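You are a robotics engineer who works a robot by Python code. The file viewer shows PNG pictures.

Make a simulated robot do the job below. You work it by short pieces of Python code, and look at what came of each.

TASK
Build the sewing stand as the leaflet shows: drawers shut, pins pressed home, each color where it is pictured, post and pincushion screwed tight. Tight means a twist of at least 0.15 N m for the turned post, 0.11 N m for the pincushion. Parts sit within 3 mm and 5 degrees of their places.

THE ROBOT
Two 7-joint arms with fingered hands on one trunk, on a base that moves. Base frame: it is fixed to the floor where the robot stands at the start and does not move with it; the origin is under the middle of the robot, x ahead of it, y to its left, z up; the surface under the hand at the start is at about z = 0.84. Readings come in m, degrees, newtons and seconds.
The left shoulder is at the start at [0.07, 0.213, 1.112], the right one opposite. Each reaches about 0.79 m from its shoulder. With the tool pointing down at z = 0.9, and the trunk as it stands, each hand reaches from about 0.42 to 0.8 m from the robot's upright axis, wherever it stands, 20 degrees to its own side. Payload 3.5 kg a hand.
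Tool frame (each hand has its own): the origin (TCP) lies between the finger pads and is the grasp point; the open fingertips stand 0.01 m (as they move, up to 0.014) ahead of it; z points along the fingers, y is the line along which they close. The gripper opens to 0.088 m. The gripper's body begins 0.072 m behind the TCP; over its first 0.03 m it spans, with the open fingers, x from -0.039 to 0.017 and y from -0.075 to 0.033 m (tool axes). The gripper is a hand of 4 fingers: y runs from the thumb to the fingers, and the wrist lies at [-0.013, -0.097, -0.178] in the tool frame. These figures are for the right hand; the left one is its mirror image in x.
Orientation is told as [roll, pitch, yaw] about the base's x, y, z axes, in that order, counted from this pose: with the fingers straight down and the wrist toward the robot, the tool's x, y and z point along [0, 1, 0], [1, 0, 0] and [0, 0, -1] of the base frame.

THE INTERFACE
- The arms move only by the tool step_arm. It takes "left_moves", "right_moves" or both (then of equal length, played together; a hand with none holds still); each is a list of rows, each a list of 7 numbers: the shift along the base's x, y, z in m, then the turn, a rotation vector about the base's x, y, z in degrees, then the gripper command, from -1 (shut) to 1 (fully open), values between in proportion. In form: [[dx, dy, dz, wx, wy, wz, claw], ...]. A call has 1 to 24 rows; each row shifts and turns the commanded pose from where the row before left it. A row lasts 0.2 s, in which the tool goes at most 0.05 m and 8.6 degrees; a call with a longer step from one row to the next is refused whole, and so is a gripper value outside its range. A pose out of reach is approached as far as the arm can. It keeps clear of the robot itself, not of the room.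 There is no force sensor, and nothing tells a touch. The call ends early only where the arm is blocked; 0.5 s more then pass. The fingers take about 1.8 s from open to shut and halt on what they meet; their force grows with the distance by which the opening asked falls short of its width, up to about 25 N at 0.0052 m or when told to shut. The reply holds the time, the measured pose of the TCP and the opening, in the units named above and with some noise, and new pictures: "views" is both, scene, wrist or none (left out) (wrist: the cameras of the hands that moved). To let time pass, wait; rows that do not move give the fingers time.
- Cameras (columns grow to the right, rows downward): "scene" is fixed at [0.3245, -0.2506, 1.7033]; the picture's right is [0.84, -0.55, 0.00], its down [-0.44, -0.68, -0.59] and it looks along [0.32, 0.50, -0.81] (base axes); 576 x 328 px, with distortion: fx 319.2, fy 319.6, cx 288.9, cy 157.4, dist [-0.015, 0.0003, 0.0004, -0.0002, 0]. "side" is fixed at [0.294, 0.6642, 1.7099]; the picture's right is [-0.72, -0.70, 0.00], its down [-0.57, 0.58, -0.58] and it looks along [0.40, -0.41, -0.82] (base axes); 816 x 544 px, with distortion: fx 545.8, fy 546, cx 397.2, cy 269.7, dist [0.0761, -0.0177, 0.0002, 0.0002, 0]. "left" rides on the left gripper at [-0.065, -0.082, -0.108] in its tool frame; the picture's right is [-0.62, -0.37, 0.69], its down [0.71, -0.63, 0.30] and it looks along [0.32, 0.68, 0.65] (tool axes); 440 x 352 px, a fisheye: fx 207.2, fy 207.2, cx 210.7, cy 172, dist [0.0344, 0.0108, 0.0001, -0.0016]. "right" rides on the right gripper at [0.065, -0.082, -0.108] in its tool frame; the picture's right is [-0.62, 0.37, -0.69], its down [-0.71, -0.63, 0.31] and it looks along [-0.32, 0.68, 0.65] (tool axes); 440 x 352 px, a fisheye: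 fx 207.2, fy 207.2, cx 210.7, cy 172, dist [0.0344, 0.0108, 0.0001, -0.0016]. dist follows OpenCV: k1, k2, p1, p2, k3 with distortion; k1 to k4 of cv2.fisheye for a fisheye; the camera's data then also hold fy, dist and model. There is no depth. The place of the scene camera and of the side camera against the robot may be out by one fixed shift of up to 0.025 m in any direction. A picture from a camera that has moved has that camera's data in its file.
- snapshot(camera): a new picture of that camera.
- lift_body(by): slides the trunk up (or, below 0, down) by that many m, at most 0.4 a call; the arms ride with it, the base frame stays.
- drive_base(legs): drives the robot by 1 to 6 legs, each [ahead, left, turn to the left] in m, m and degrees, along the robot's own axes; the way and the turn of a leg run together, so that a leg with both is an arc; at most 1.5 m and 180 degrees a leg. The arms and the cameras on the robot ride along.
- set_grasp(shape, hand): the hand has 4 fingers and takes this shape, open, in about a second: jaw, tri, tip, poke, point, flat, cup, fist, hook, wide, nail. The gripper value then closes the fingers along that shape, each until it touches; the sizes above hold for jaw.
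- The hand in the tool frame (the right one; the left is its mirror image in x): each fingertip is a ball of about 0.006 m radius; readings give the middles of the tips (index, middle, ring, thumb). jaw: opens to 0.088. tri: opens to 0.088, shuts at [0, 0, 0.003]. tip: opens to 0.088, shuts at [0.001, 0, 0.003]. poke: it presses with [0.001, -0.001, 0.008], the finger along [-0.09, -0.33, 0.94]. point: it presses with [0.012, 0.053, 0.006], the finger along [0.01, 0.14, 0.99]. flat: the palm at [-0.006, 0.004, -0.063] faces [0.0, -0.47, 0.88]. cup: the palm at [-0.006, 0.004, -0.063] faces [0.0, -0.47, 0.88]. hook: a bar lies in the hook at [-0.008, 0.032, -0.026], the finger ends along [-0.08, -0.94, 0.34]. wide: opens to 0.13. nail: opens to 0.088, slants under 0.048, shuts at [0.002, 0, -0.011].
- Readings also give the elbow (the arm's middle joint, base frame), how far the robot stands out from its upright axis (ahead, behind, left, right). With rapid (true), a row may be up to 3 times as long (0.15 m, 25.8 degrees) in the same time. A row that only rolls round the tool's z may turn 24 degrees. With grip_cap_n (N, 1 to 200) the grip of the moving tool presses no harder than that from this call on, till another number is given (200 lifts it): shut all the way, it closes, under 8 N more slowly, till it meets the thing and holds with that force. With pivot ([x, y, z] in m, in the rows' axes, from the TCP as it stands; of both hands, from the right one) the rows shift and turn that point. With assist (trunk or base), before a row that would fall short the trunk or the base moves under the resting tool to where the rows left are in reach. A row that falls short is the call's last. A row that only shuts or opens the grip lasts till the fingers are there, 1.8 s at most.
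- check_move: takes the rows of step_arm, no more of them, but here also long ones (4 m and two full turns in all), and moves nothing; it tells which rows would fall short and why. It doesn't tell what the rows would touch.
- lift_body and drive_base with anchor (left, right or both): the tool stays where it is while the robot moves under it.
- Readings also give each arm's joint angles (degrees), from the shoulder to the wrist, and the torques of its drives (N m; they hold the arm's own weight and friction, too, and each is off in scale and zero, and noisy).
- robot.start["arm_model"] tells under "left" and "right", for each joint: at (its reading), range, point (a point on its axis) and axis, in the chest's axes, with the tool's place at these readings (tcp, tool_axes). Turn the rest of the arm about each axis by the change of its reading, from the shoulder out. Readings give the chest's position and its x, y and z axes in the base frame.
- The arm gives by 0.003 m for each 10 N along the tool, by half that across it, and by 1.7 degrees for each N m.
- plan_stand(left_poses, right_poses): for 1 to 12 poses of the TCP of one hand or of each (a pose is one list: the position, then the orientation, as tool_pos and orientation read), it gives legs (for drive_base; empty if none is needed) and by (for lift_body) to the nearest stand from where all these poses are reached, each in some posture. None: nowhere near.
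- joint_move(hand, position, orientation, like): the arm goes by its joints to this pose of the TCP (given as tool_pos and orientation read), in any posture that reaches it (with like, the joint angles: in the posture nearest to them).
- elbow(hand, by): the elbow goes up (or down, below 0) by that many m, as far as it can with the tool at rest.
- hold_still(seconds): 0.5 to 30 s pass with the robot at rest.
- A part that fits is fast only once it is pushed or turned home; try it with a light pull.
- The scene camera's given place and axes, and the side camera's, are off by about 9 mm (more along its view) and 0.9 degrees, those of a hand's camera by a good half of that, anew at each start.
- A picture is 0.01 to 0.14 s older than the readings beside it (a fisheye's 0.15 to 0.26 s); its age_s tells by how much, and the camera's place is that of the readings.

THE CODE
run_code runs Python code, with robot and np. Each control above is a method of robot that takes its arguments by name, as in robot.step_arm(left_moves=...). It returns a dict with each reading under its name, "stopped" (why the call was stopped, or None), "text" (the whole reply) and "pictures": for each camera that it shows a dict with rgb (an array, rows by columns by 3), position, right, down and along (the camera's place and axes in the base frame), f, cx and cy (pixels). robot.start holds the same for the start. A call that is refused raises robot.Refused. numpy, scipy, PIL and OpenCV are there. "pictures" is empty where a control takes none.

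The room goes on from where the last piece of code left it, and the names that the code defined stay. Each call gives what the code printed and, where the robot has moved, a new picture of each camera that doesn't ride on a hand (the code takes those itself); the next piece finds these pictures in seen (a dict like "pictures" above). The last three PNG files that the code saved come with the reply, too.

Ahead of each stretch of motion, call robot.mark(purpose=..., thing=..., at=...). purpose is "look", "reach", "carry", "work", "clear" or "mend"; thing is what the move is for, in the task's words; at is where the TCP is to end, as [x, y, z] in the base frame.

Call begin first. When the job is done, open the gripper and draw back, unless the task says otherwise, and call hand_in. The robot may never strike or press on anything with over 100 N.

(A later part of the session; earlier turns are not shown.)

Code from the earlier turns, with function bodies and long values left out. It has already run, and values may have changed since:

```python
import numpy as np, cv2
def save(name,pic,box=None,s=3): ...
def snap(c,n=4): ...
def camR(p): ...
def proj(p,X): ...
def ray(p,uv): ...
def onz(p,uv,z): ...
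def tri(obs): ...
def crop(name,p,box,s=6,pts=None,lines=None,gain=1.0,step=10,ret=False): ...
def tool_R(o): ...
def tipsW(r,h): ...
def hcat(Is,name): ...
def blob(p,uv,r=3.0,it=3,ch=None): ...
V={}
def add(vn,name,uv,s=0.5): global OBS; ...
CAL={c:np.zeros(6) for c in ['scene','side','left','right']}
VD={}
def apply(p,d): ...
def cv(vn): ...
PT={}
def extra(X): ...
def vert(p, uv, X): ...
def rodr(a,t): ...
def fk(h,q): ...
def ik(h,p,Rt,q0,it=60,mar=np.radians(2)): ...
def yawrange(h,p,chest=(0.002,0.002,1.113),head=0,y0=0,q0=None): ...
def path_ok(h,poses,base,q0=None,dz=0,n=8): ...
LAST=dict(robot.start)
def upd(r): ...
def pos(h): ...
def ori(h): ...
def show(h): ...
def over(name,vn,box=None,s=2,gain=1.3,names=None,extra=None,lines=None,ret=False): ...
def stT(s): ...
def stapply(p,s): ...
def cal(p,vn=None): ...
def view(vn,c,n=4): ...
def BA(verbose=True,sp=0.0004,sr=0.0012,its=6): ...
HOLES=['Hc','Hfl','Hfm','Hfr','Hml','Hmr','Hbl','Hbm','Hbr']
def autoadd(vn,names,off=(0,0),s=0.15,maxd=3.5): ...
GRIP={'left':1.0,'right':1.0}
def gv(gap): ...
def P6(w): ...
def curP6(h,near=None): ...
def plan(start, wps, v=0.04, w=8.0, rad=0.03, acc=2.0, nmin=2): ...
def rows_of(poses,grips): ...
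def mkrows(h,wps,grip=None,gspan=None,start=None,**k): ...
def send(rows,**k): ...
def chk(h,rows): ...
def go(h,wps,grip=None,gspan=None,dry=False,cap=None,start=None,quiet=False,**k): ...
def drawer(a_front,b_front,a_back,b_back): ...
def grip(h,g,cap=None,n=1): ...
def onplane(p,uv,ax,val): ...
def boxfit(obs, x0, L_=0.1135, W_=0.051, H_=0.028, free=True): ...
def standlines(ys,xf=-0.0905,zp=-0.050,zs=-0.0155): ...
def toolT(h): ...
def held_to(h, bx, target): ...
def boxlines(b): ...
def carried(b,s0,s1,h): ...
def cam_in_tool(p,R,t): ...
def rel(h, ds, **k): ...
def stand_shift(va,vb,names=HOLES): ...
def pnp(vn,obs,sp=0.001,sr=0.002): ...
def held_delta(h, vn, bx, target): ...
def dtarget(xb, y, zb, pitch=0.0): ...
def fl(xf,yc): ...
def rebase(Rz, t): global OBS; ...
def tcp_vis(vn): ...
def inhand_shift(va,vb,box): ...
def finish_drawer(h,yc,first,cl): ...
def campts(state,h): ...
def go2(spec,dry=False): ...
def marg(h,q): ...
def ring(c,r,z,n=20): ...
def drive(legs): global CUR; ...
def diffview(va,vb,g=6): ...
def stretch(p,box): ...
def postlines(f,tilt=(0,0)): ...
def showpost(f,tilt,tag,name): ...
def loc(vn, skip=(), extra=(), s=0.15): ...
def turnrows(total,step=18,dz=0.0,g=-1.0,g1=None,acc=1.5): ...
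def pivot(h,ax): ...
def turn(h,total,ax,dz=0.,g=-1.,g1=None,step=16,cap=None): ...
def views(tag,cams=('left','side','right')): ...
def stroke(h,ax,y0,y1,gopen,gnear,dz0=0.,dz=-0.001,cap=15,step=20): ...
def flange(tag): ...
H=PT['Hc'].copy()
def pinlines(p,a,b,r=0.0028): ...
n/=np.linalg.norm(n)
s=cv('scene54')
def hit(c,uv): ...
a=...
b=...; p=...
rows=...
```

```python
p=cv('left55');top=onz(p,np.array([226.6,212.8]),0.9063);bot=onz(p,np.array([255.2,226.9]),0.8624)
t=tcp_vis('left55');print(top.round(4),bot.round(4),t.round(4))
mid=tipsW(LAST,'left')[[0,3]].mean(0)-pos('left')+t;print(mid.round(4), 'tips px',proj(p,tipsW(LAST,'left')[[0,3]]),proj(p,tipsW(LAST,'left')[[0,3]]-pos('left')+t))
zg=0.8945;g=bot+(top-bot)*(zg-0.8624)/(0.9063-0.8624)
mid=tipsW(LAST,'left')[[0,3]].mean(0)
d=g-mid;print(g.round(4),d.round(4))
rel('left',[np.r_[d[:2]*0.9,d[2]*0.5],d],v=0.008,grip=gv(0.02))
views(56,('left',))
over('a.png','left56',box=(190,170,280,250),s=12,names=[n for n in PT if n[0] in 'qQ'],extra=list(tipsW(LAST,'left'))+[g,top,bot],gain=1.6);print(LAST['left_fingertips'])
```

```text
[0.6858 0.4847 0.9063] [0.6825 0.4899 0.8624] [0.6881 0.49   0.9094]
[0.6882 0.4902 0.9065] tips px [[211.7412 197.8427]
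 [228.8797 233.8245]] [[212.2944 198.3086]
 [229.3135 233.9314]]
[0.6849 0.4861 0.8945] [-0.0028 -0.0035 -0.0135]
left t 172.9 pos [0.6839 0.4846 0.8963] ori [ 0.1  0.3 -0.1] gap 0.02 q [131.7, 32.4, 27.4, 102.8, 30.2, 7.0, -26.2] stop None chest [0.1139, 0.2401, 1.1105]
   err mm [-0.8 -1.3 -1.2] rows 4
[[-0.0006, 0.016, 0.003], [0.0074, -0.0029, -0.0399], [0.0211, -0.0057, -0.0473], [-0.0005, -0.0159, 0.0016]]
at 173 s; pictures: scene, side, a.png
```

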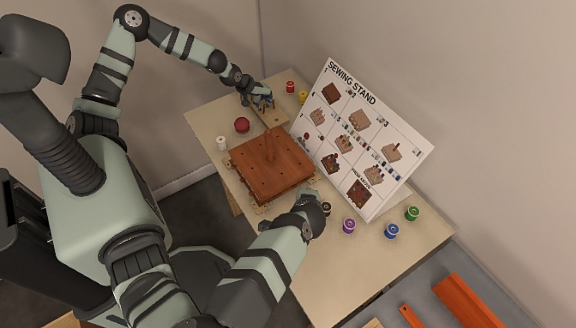

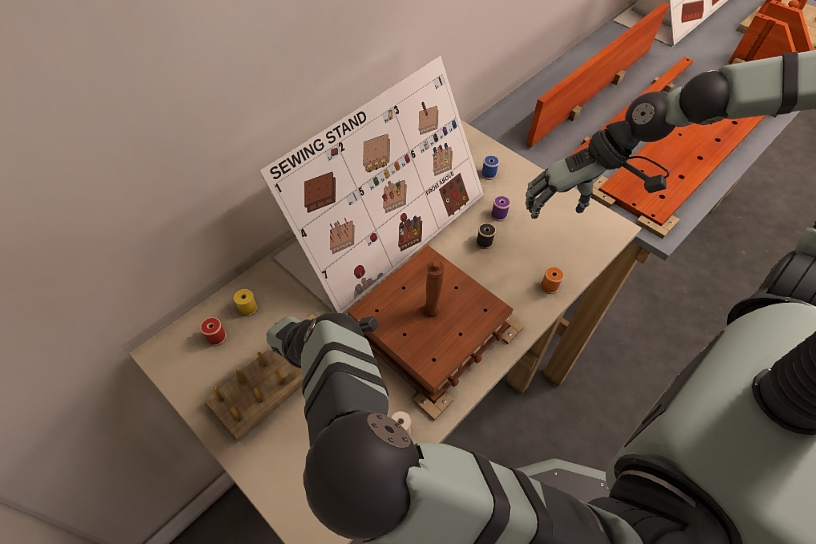

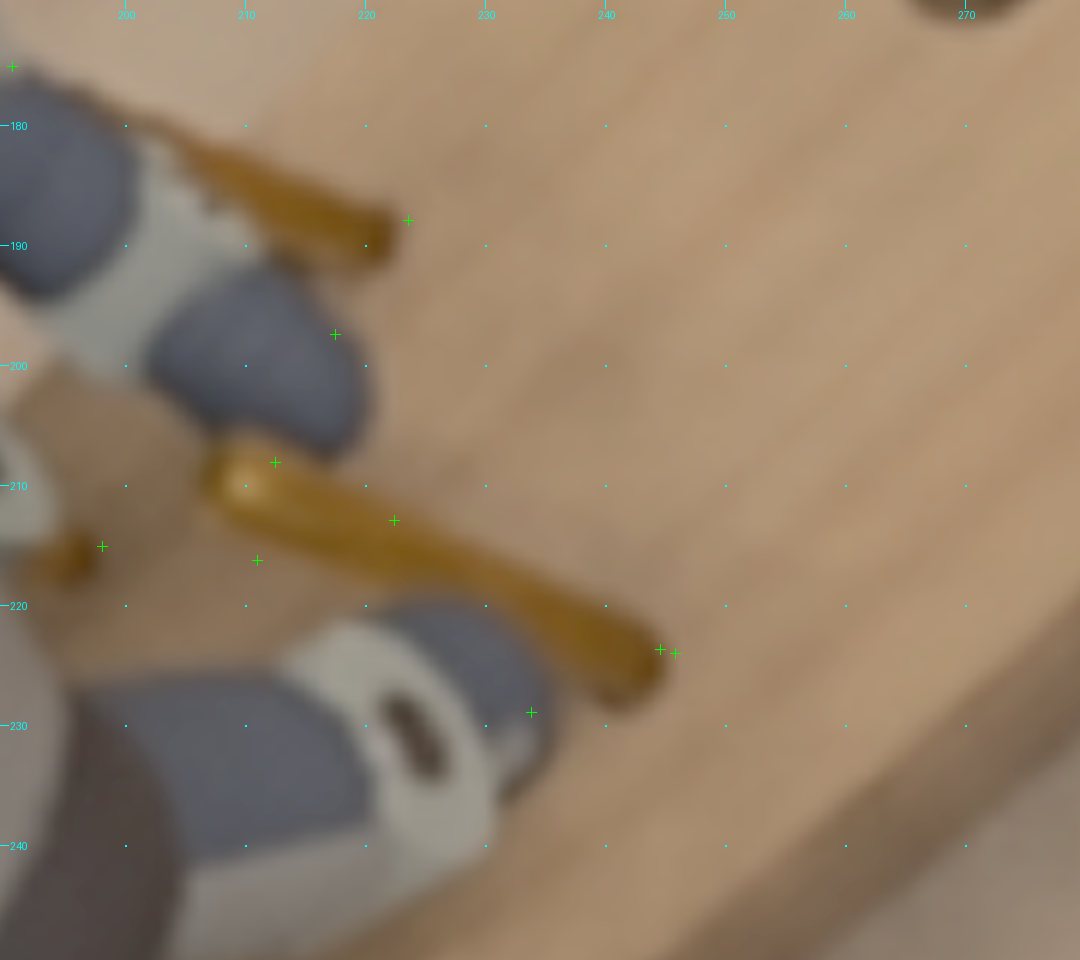

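```python
from scipy.spatial.transform import Rotation as Rot
def mount(vn):
    p=V[vn];R=tool_R(p['ori']);Rc=np.array([p['right'],p['down'],p['along']]).T
    return R.T@(p['position']-p['tcp']),R.T@Rc
LV=[v for v in V if V[v]['cam']=='left' and 'tcp' in V[v]]
ms=np.array([mount(v)[0] for v in LV]);Rs=Rot.from_matrix([mount(v)[1] for v in LV]);Rm=Rs.mean()
print(ms.mean(0),np.median(ms,0),ms.std(0))
for v,m,R_ in zip(LV,ms,Rs):
    print(v,((m-np.median(ms,0))*1000).round(1),np.degrees((Rm.inv()*R_).as_rotvec()).round(2))
ps=[robot.snapshot(camera='left')['pictures']['left'] for i in range(4)]
for q in ps: print(q['position'],q['along'],q.get('age_s'))
print(V['left56']['position'])
```

```text
[-0.065  -0.0822 -0.1083] [-0.0654 -0.0822 -0.1082] [0.001  0.0011 0.001 ]
left1 [ 1.1 -0.4 -0. ] [-0.    0.04 -0.03]
left25 [-0.2  1.5  0.5] [ 0.06 -0.04  0.16]
left26 [1.  1.6 1.6] [0.   0.02 0.12]
left27 [ 1.  -2.8 -1. ] [ 0.1   0.03 -0.04]
left28 [ 1.  -0.8 -1.1] [-0.01  0.19 -0.03]
left29 [-0.  -1.6  0.1] [-0.04  0.01 -0.05]
left31 [ 0.7 -0.1 -1. ] [ 0.07 -0.1   0.07]
left32 [ 0.   0.9 -1.5] [ 0.05  0.01 -0.03]
left33 [-0.6 -0.1  1.6] [ 0.   -0.13  0.06]
left34 [ 1.3 -1.2  0.2] [ 0.03 -0.15 -0.04]
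left35 [ 1.3 -1.2  0.3] [-0.   -0.13 -0.03]
left36 [0.4 1.2 0. ] [ 0.05  0.09 -0.13]
left37 [2.5 1.2 0.7] [ 0.09  0.08 -0.11]
left38 [-0.2  2.5 -0.9] [-0.11 -0.1  -0.1 ]
left39 [-0.6 -0.8 -0.5] [-0.05  0.11  0.15]
left40 [-1.1 -0.6  1. ] [ 0.02 -0.07 -0.08]
left41 [-0.7  1.4 -0.3] [ 0.08 -0.05  0.14]
left42 [-1.4  0.5  0.7] [ 0.04  0.08 -0.03]
left43 [-0.1  1.2 -0.2] [-0.01  0.09  0.05]
left44 [-0.3 -1.2 -1.2] [-0.13  0.12 -0.03]
left45 [-0.4  0.1 -1.7] [-0.   -0.04 -0.  ]
left46 [-0.3  0.2 -0.6] [-0.09  0.06  0.01]
left47 [ 1.2  0.5 -1.2] [ 0.02 -0.06  0.09]
left48 [-0.1  0.1  0.4] [-0.17  0.05 -0.06]
left49 [-0.1  0.1  0.4] [-0.17  0.05 -0.06]
left50 [ 0.6 -1.   0.4] [-0.02  0.03  0.09]
left51 [-0.5 -0.9  0.7] [ 0.   -0.08  0.02]
left52 [-0.4 -0.9  0.7] [-0.   -0.06  0.02]
left53 [ 1.6 -0.1 -0.5] [ 0.02  0.01 -0.02]
left54 [ 1.6 -0.1 -0.5] [ 0.02  0.01 -0.02]
left55 [1.  0.8 1.7] [ 0.11 -0.02 -0.05]
left56 [ 3.4  0.4 -2.2] [ 0.05 -0.02 -0.04]
[0.6025 0.4226 1.007 ] [ 0.6815  0.324  -0.6562] 0.229
[0.6025 0.4226 1.007 ] [ 0.6815  0.324  -0.6562] 0.229
[0.6025 0.4226 1.007 ] [ 0.6815  0.324  -0.6562] 0.229
[0.6025 0.4226 1.007 ] [ 0.6815  0.324  -0.6562] 0.229
[0.6025 0.4226 1.007 ]
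at 173 s; pictures: none, as the robot has not moved
```

```python
MNT={}
for h in('left','right'):
    vs=[v for v in V if V[v]['cam']==h and 'tcp' in V[v]]
    Rm=Rot.from_matrix([mount(v)[1] for v in vs]).mean().as_matrix()
    m=np.array([0.065 if h=='right' else -0.065,-0.082,-0.108])
    MNT[h]=(m,Rm);print(h,np.mean([mount(v)[0] for v in vs],0),len(vs))
def camat(vn,tcp,R):
    # calibrated camera for a given tool pose
    p=dict(V[vn]);m,Rm=MNT[p['cam']];A=R@Rm
    p['position']=tcp+R@m;p['right'],p['down'],p['along']=A.T
    return apply(p,CAL[p['cam']])
def tcam(vn): return camat(vn,np.zeros(3),np.eye(3))   # camera in the tool frame
print(CAL)
p=tcam('left56')
print('tips px',proj(p,V['left56']['tips'][[0,3]]).round(1))
for z in [0.8955,0.8965,0.8975]:
    top=onz(p,np.array([210,210.]),z-0.9063);bot=onz(p,np.array([242,225.3]),z-0.8624)
    g=top+(bot-top)*(0.003-top[2])/(bot[2]-top[2]);print(z,top.round(4),bot.round(4),g.round(4))
```

```text
left [-0.065  -0.0822 -0.1083] 32
right [ 0.0658 -0.081  -0.1082] 46
{'scene': array([-0.0055, -0.0008, -0.0113, -0.0042, -0.0029, -0.0026]), 'side': array([ 0.0009,  0.0064, -0.0012,  0.0032,  0.0051, -0.0064]), 'left': array([-0.0023, -0.0034, -0.0034,  0.0002,  0.0083, -0.0028]), 'right': array([ 0.0042,  0.0046, -0.0029,  0.0063, -0.0061, -0.    ])}
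tips px [[212.9 199. ]
 [228.7 230.9]]
0.8955 [-0.0023 -0.0006 -0.0108] [ 0.0037 -0.0027  0.0331] [-0.0004 -0.0012  0.003 ]
0.8965 [-0.0017  0.0002 -0.0098] [ 0.0041 -0.0022  0.0341] [ 0.     -0.0005  0.003 ]
0.8975 [-0.001   0.001  -0.0088] [ 0.0046 -0.0017  0.0351] [0.0005 0.0003 0.003 ]
at 173 s; pictures: none, as the robot has not moved
```

```python
grip('left',-1,cap=5)
views(57,('left',))
def tover(name,vn,box,s,pts=None,lines=None,gain=1.6,ret=False):
    p=tcam(vn)
    ls=[proj(p,np.linspace(l[0],l[1],6)) for l in lines] if lines is not None else None
    return crop(name,p,box,s,pts=proj(p,pts) if pts is not None else None,lines=ls,gain=gain,ret=ret)
tover('a.png','left57',(190,170,280,250),12,pts=V['left57']['tips'][[0,3]])
```

```text
left t 174.2 pos [0.6842 0.4853 0.8971] ori [ 0.1  0.4 -0.1] gap 0.0034 q [131.6, 32.5, 27.4, 102.7, 30.1, 7.0, -26.3] stop None chest [0.1139, 0.2401, 1.1104]
   tips [[-0.0017, 0.006, 0.0037], [0.0068, -0.003, -0.0414], [0.0208, -0.0061, -0.0473], [-0.0008, -0.0083, 0.0012]]
at 174 s; pictures: scene, side, a.png
```

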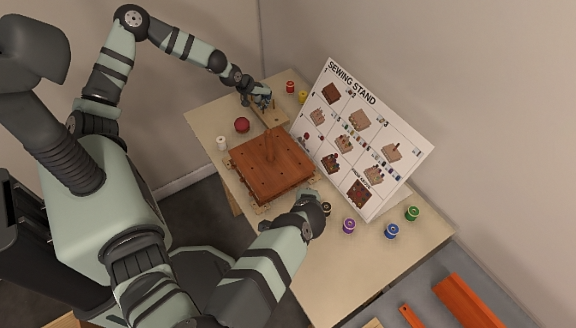

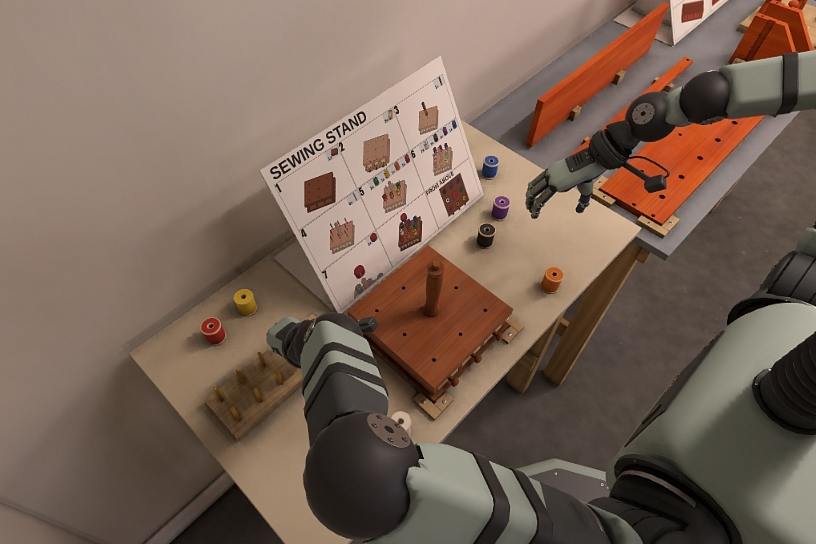

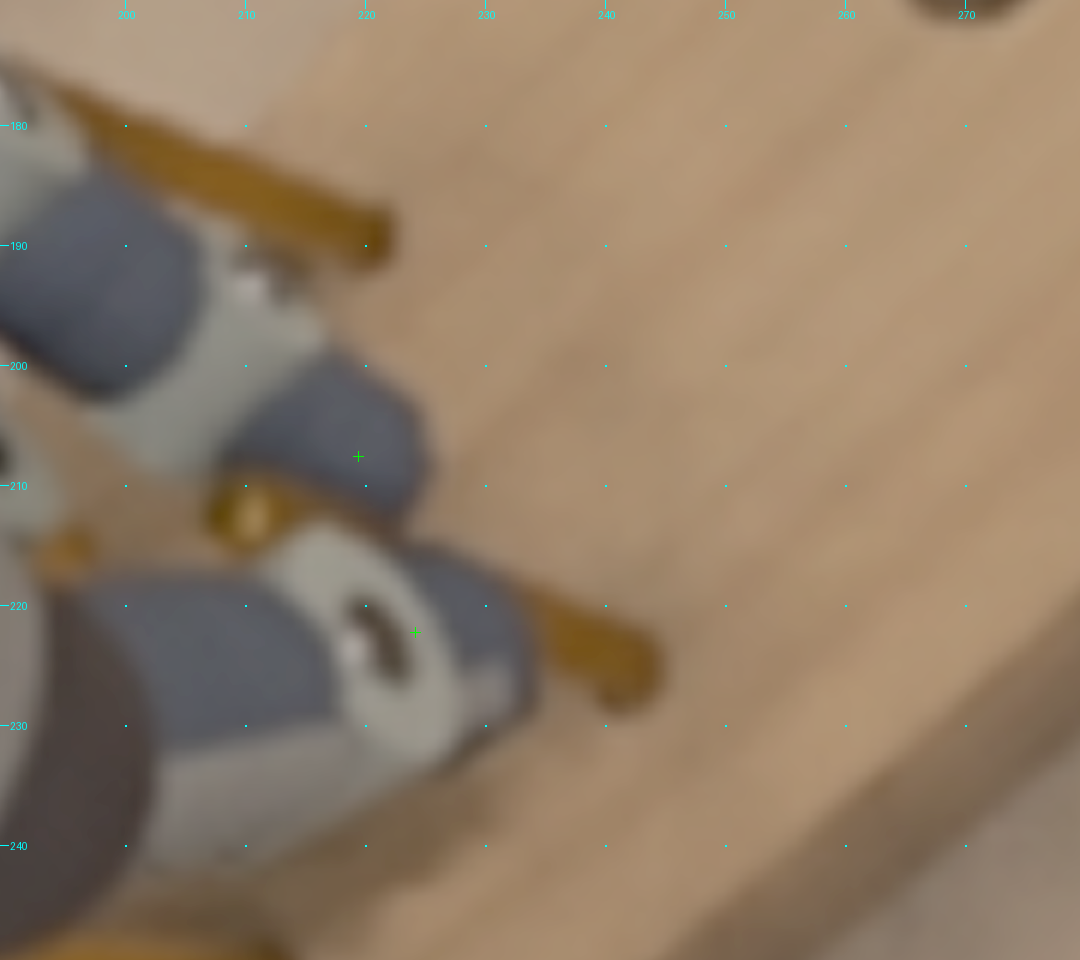

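```python
robot.mark(purpose='carry',thing='pin',at=[0.651,0.208,0.935])
send({'left':[[0,0.0025,0,0,0,0,-1],[0,0.0028,0.0005,0,0,0,-1]]});show('left');print(LAST['left_fingertips'])
views(58,('left',))
a=tover('a.png','left58',(195,185,265,245),10,pts=V['left58']['tips'][[0,3]],ret=True)
b=tover('a.png','left57',(195,185,265,245),10,pts=V['left57']['tips'][[0,3]],ret=True)
hcat([b,a],'a.png')
```

```text
left t 175.4 pos [0.6843 0.491  0.8971] ori [ 0.1  0.3 -0.1] gap 0.0 q [131.9, 33.1, 26.9, 102.6, 29.8, 6.8, -27.0] stop None chest [0.1138, 0.24, 1.1105]
[[-0.0026, 0.0064, 0.0044], [0.0071, -0.0029, -0.0444], [0.0219, -0.0053, -0.0514], [-0.0005, -0.0078, 0.0031]]
at 175 s; pictures: scene, side, a.png
```

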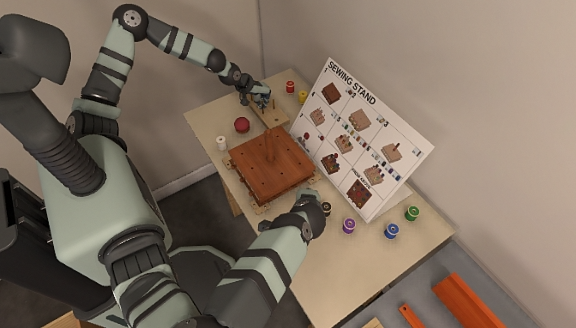

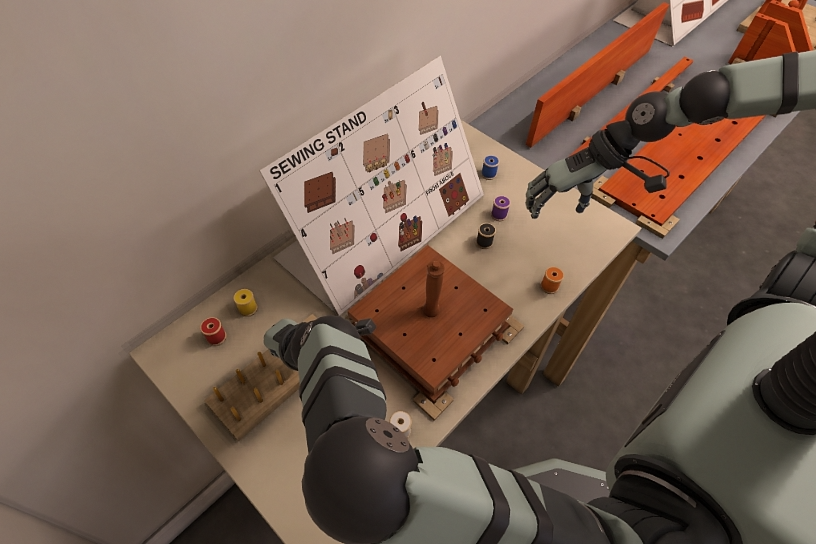

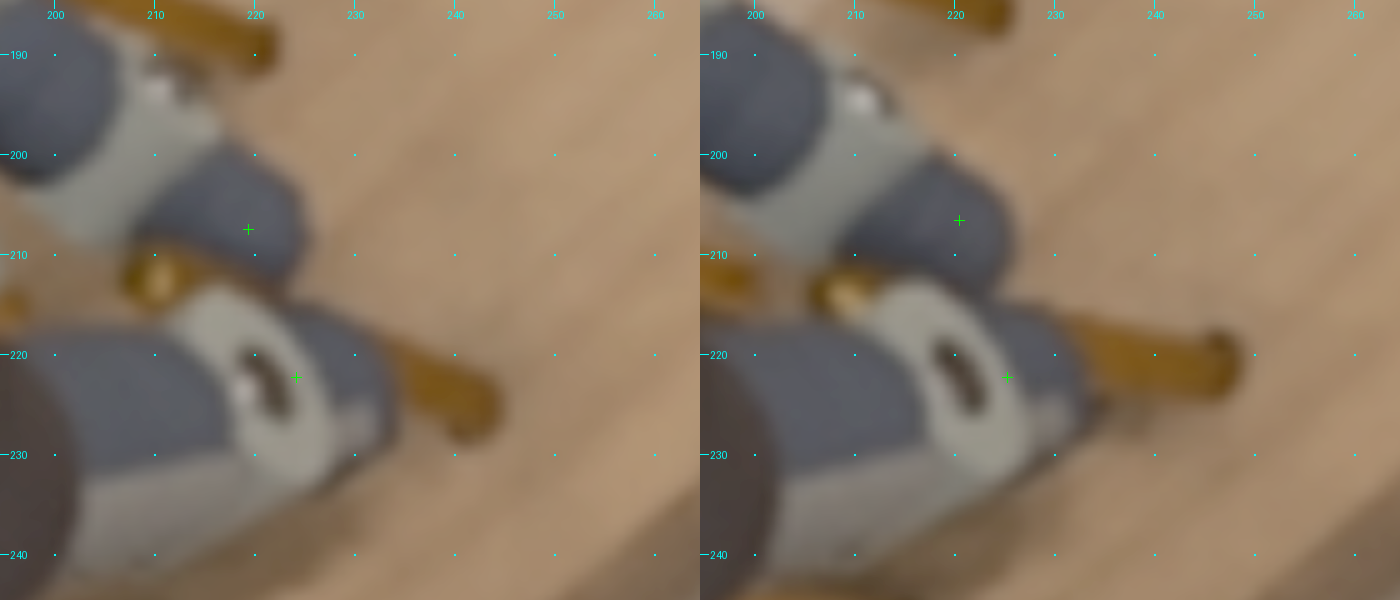

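```python
p=tcam('left58');z=0.897
print(onz(p,np.array([209.3,214.]),z-0.9067).round(4),onz(p,np.array([245.5,221.7]),z-0.8624).round(4))
send({'left':[[0,0,0.004,0,0,0,-1],[0,0,0.008,0,0,0,-1],[0,0,0.008,0,0,0,-1],[0,0,0.006,0,0,0,-1]]});show('left');print(LAST['left_fingertips'])
views(59,('left','side'));view('scene59','scene')
tover('a.png','left59',(195,185,275,245),14,pts=V['left59']['tips'][[0,3]],lines=[[np.array([0,-.0015,-.01]),np.array([0,-.0015,.05])]])
over('b.png','side59',box=(280,345,320,380),s=20,names=['q8'],gain=1.5)
over('c.png','scene59',box=(245,85,285,120),s=20,names=['q8'],gain=1.5)
```

```text
[ 0.0004 -0.0017 -0.0097] [-0.0002 -0.0016  0.0346]
left t 176.7 pos [0.6836 0.4918 0.9232] ori [ 0.1  0.3 -0.1] gap 0.0002 q [135.5, 33.1, 27.0, 102.8, 31.6, 3.7, -26.7] stop None chest [0.1138, 0.2401, 1.1104]
[[-0.001, 0.0064, 0.0047], [0.0071, -0.0029, -0.0444], [0.021, -0.0059, -0.0512], [-0.001, -0.0078, 0.0024]]
at 177 s; pictures: scene, side, a.png, b.png, c.png
```

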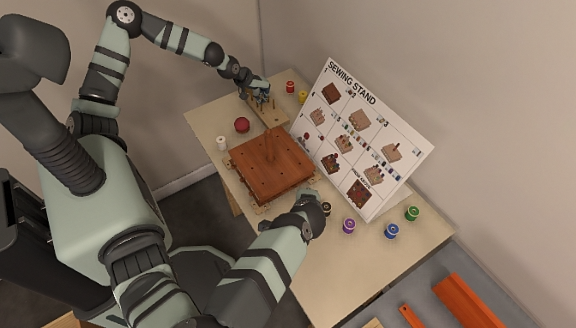

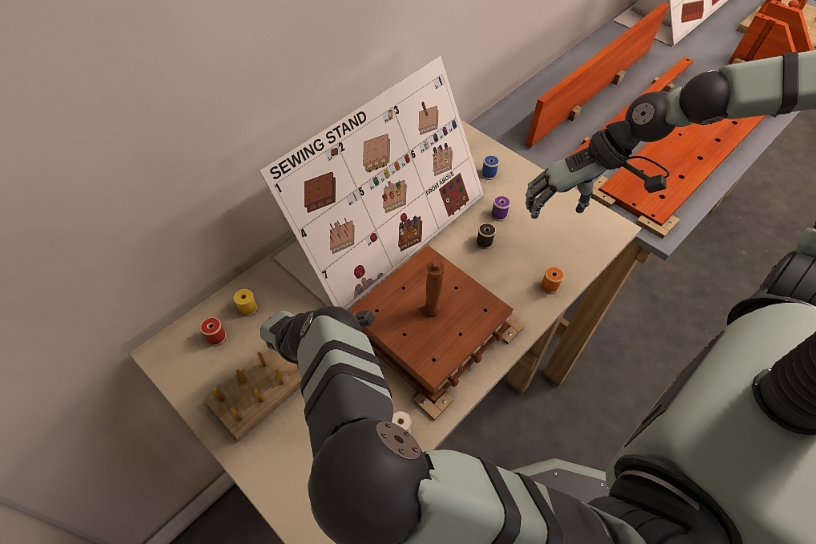

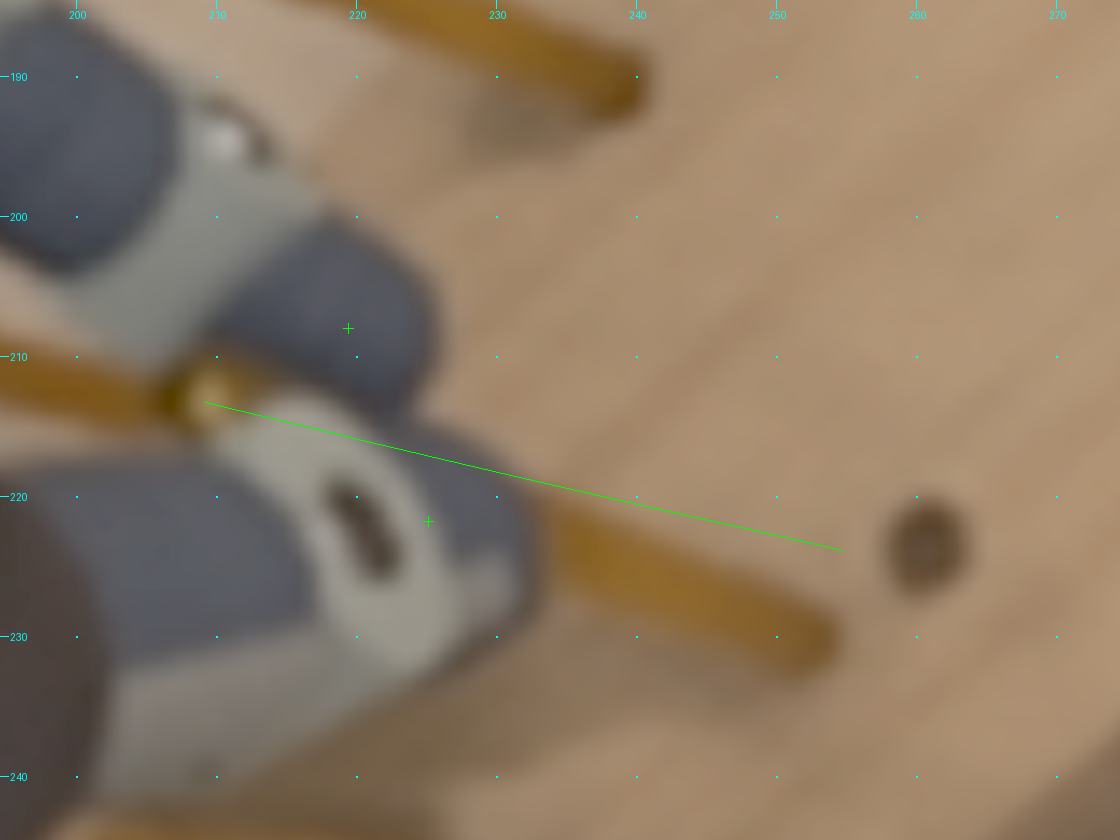

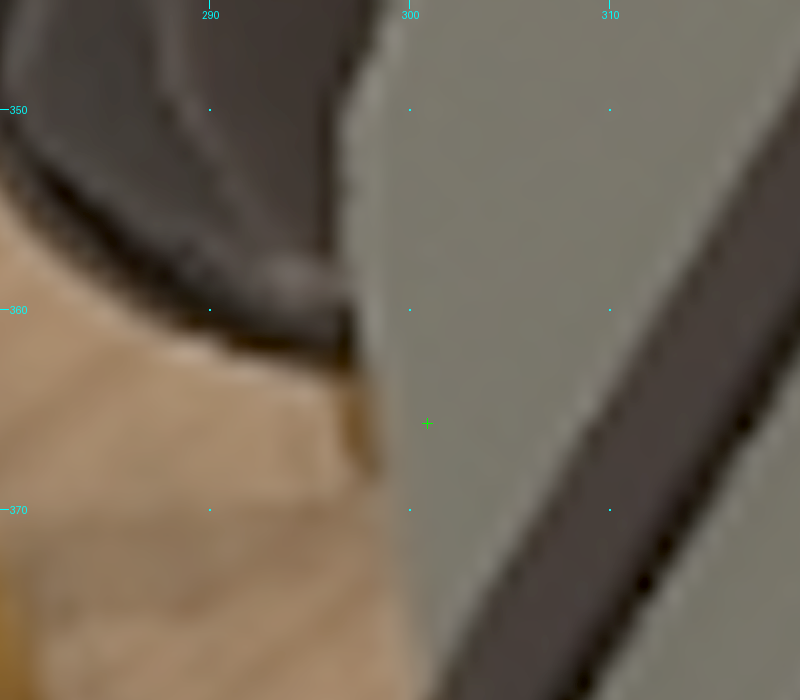

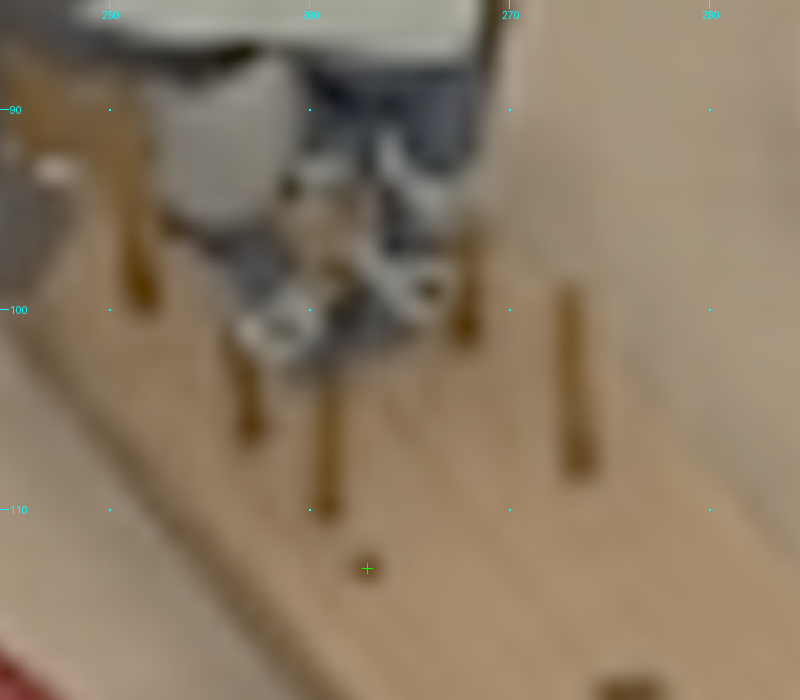

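```python
VD.pop('left59',None);p=cv('left59')
hole=blob(p,np.array([260.8,223.6]),5,it=8,ch=0);print('hole px',hole)
obs=[(PT['q8'],hole,.2)]
big=blob(p,proj(p,[0.7045,0.4355,0.8624])[0],8,it=10,ch=0);print(big)
uv=blob(p,proj(p,PT['Hbl'])[0],5.5,it=8,ch=0);obs.append((PT['Hbl'],uv,.3))
p=pnp('left59',obs);print(tcp_vis('left59'),pos('left'),onz(p,big,0.8624))
X,res=tri([(p,np.array([251.8,230.7])),(cv('scene59'),np.array([260.95,109.9]))]);print(X,res,proj(cv('side59'),X))
t=tcam('left59');top=onz(t,np.array([209.3,213.2]),-0.0097);print('top',top)
for L in [.050,.052,.054,.056,.058]:
    v=ray(t,np.array([251.8,230.7]));o=t['position']-top;b=o@v;s=-b+np.sqrt(b*b-o@o+L*L);T=t['position']+s*v
    d=(T-top)/L;W=pos('left')+tool_R(ori('left'))@T
    print(L,T.round(4),np.degrees(np.arcsin(d[:2])).round(1),W.round(4),proj(cv('scene59'),W).round(2),proj(cv('side59'),W).round(2))
tover('a.png','left59',(238,215,270,240),36,gain=1.8)
```

```text
hole px [260.5798 223.7219]
[287.7021 167.5154]
pnp left59 [ 2.77 -1.18 -2.21] [-0.    0.12 -0.08] res [ 0.4  0.2  0.  -0.5]
[0.6826 0.4903 0.9225] [0.6836 0.4918 0.9232] [0.7043 0.4345 0.8624]
[0.6773 0.4955 0.8744] [array([-0.5, -0.5]), array([-0.1,  0.1])] [[298.5134 366.6858]]
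top [ 0.0001 -0.0012 -0.0097]
0.05 [ 0.0014 -0.0097  0.0396] [ 1.5 -9.7] [0.6737 0.4933 0.8837] [[260.1  108.96]] [[300.21 364.7 ]]
0.052 [ 0.0023 -0.0087  0.0417] [ 2.5 -8.2] [0.6747 0.4942 0.8815] [[260.25 109.11]] [[299.53 365.27]]
0.054 [ 0.0033 -0.0077  0.0438] [ 3.4 -6.9] [0.6757 0.4952 0.8794] [[260.4  109.26]] [[298.87 365.83]]
0.056 [ 0.0042 -0.0067  0.0459] [ 4.2 -5.6] [0.6766 0.4961 0.8774] [[260.54 109.4 ]] [[298.23 366.37]]
0.058 [ 0.0051 -0.0058  0.0479] [ 5.  -4.5] [0.6776 0.497  0.8753] [[260.69 109.55]] [[297.6  366.91]]
at 177 s; pictures: a.png
```

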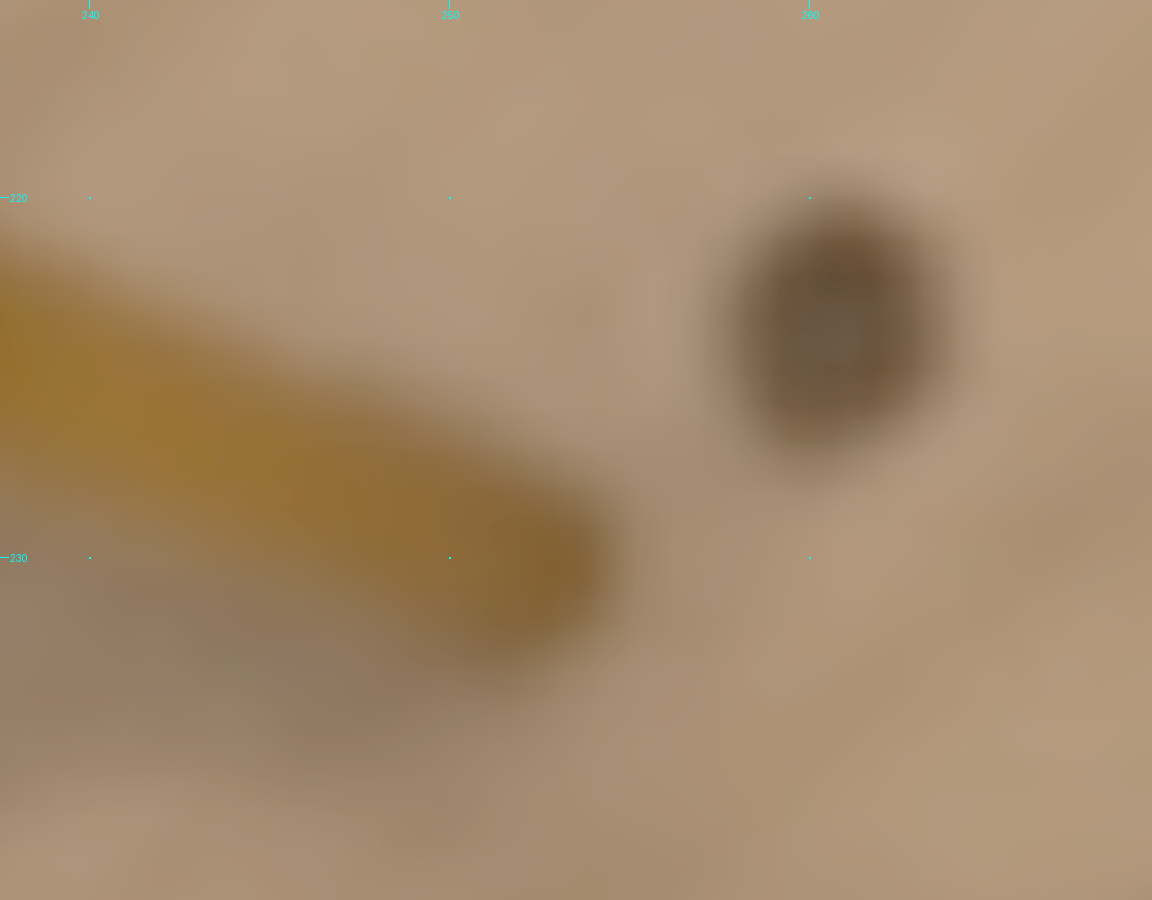

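```python
R0=tool_R([0,0,0])
def rpy_of(R,near=0):
    e=Rot.from_matrix(R@R0.T).as_euler('xyz',degrees=True);e[2]+=360*np.round((near-e[2])/360);return e
def Ralign(d,yaw):
    d=np.array(d,float);d/=np.linalg.norm(d);ax=np.cross(d,[0,0,1.]);a=np.arcsin(min(1,np.linalg.norm(ax)))
    Rd=Rot.from_rotvec(ax/max(np.linalg.norm(ax),1e-12)*a).as_matrix()
    return tool_R([0,0,yaw])@Rd
def caps(a,b,r,r2=None,n=5): return [np.r_[np.array(a)+(np.array(b)-a)*t,r+((r if r2 is None else r2)-r)*t] for t in np.linspace(0,1,n)]
def boxp(lo,hi,n=5): return [np.r_[x,y,z,0] for x in np.linspace(lo[0],hi[0],n) for y in np.linspace(lo[1],hi[1],2*n) for z in np.linspace(lo[2],hi[2],n)]
def handpts(h,gap=0.005,shape='tip'):
    g=gap/2+0.006;P=[]
    fx=[0.] if shape=='tip' else ([-0.007,0.008] if shape=='tri' else [-0.005,0.009,0.023])
    for x in fx: P+=caps((x,g,.003),(x,0.018+.75*g,-.010),.0065,.008)+caps((x,0.018+.75*g,-.01),(x,0.029+.4*g,-.033),.008,.009)+caps((x,0.029+.4*g,-.033),(x,0.02,-.075),.009,.012)
    P+=caps((0,-g,.002),(0,-0.016-.72*g,-.014),.007,.009)+caps((0,-0.016-.72*g,-.014),(0,-.026-.25*g,-.045),.009,.018)+caps((0,-.026-.25*g,-.045),(0,-.04,-.08),.018,.02)
    if shape!='jaw': P+=boxp((0 if shape=='tip' else .013,-.012,-.075),(.033,.037,-.010))
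    P+=boxp((-.02,-.075,-.11),(.039,.033,-.072))+[np.r_[-.069,-.09,-.116,.02]]+caps((-.069,-.09,-.116),(0,-.09,-.15),.008)+caps((.013,-.06,-.125),(.013,-.097,-.178),.042)
    P=np.array(P)
    if h=='right': P[:,0]*=-1
    return P
OBST={}
def setobst():
    OBST['post']=(PT['Hc'][:2],0.0135,PT['Hc'][2]+0.125);OBST['stud']=(PT['Hc'][:2],0.006,PT['Hc'][2]+0.134)
setobst();OBST['cushion']=(np.array([0.588,0.479]),0.03,0.892)
for c in['white','yellow','red','black','purple','blue','green','orange']: OBST['S'+c]=(PT['S'+c][:2],0.0165,0.884)
for i in range(1,8): OBST['Q%d'%i]=(PT['Q%d'%i][:2],0.003,0.91)
def clear(h,poses,gap=0.005,shape='tip',load=None,skip=(),sub=3,show_=4):
    P=handpts(h,gap,shape)
    if load is not None: P=np.vstack([P,load])
    best={}
    ps=[a+(b-a)*t for a,b in zip(poses[:-1],poses[1:]) for t in np.arange(sub)/sub]+[poses[-1]]
    nl=np.array([-0.26,0,0.15]);nl/=np.linalg.norm(nl)
    for k,q in enumerate(ps):
        W=q[:3]+P[:,:3]@tool_R(q[3:]).T;D={}
        for n,(c,r,z) in OBST.items():
            if n in skip: continue
            a=np.linalg.norm(W[:,:2]-c,axis=1)-r;b=W[:,2]-z
            D[n]=np.where((a>0)&(b>0),np.hypot(a,b),np.maximum(a,b))-P[:,3]
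        if 'leaflet' not in skip:
            s=(W-[0.723,0,0.84]);a=np.abs(s@nl);u=s@np.array([0.15,0,0.26])/0.3
            D['leaflet']=np.sqrt(a**2+np.maximum(0,np.maximum(-0.047-W[:,1],W[:,1]-0.373))**2+np.maximum(0,u-0.3)**2)-P[:,3]
        if 'stand' not in skip:
            a=np.abs(W[:,:2]-PT['Hc'][:2]).max(1)-0.1;b=W[:,2]-PT['Hc'][2];D['stand']=np.where((a>0)&(b>0),np.hypot(a,b),np.maximum(a,b))-P[:,3]
        D['wall']=0.93-W[:,0]-P[:,3]
        for n,d in D.items():
            i=d.argmin()
            if n not in best or d[i]<best[n][0]: best[n]=(d[i],round(k/sub,1),P[i,:3].round(3).tolist())
    out=sorted(best.items(),key=lambda x:x[1][0])[:show_]
    print('clear',[(n,round(v[0]*1000),v[1],v[2]) for n,v in out]);return out
TOP=np.array([0.0001,-0.0012,-0.0097]);TIP=np.array([0.0044,-0.0064,0.0465])
def pinpose(hole,h,yaw,top=None,tip=None):
    top=TOP if top is None else top;tip=TIP if tip is None else tip
    R=Ralign(tip-top,yaw);return np.r_[np.array(hole)+[0,0,h]-R@tip,rpy_of(R,yaw)]
e=pinpose(PT['Hfr'],0.008,-25);print(e)
W=[(0.683,0.49,0.985,0,0,0),np.r_[0.52,0.36,1.02,e[3:]*.6],e+[0,0.01,0.05,0,0,0],e]
rows,poses=mkrows('left',W,rad=0.05);clear('left',poses,load=caps(TOP,TIP,.003));print(len(rows),chk('left',rows)['text'])
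```

```text
[  0.5211   0.2064   0.9558  -4.3753  -5.271  -24.7985]
clear [('stand', 5, 14.0, [0.004, -0.006, 0.046]), ('post', 5, 10.7, [0.033, 0.037, -0.01]), ('stud', 13, 10.7, [0.033, 0.037, -0.01]), ('Q4', 20, 0.0, [0.0, 0.024, -0.01])]
14 every row is in reach
left fingertips at the last pose, as now bent (base frame): [[0.527, 0.202, 0.952], [0.52, 0.219, 0.999], [0.523, 0.233, 1.004], [0.514, 0.208, 0.953]]
at 177 s; pictures: scene, side
```

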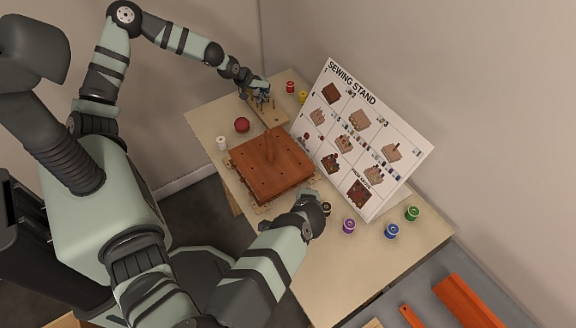

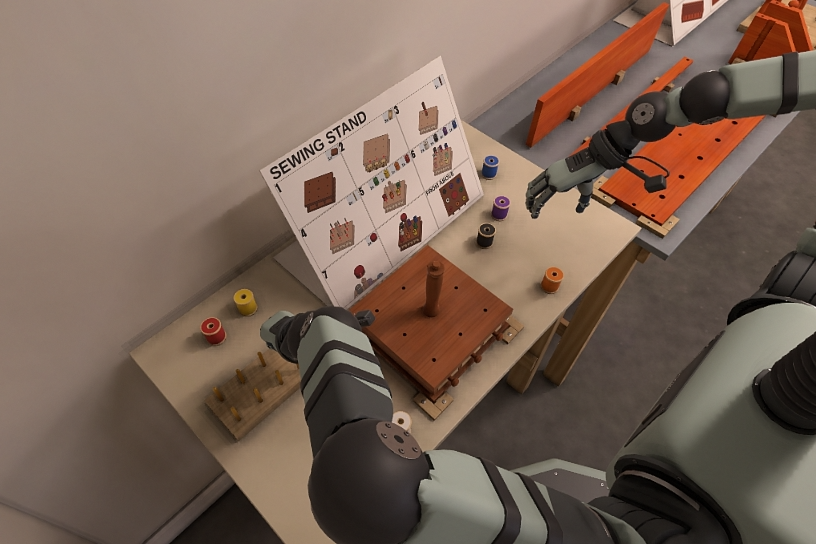

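```python
W=[(0.683,0.49,0.985,0,0,0),np.r_[0.505,0.36,1.025,e[3:]*.4],np.r_[0.507,0.222,1.01,e[3:]*.9],e+[0,0,0.015,0,0,0],e]
rows,poses=mkrows('left',W,rad=0.05);clear('left',poses,load=caps(TOP,TIP,.003))
go('left',W,rad=0.05);print(LAST['left_fingertips'])
views(60);view('scene60','scene')
p=loc('left60',skip=('Hc','Hfr'));pr=loc('right60',skip=('Hc','Hfr'))
over('a.png','left60',s=3,names=HOLES)
over('b.png','left60',box=(195,185,275,245),s=14,names=['Hfr'],gain=1.8)
uv=proj(pr,PT['Hfr'])[0];over('c.png','right60',box=(uv[0]-15,uv[1]-40,uv[0]+45,uv[1]+12),s=16,names=['Hfr'],gain=1.6)
```

```text
clear [('stand', 5, 14.0, [0.004, -0.006, 0.046]), ('post', 20, 10.7, [0.033, 0.037, -0.01]), ('Q4', 20, 0.0, [0.0, 0.024, -0.01]), ('Q7', 23, 0.0, [0.033, -0.001, -0.01])]
left t 179.9 pos [0.5202 0.206  0.9544] ori [ -4.2  -5.3 -24.9] gap 0.0007 q [140.9, 6.5, 56.1, 129.1, 38.3, 17.6, 5.1] stop None chest [0.1119, 0.2391, 1.1119]
   err mm [-0.9 -0.4 -1.4] rows 14
[[-0.001, 0.0064, 0.0047], [0.0071, -0.0029, -0.0444], [0.021, -0.0059, -0.0512], [0.0009, -0.0065, 0.0018]]
loc left60 3 holes [-0.4 -2.4 -2. ] [ 0.05 -0.08  0.03] max res px 0.16
loc right60 5 holes [-0.4  1.5 -2.6] [ 0.   -0.02 -0.01] max res px 0.44
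at 180 s; pictures: scene, side, a.png, b.png, c.png
```

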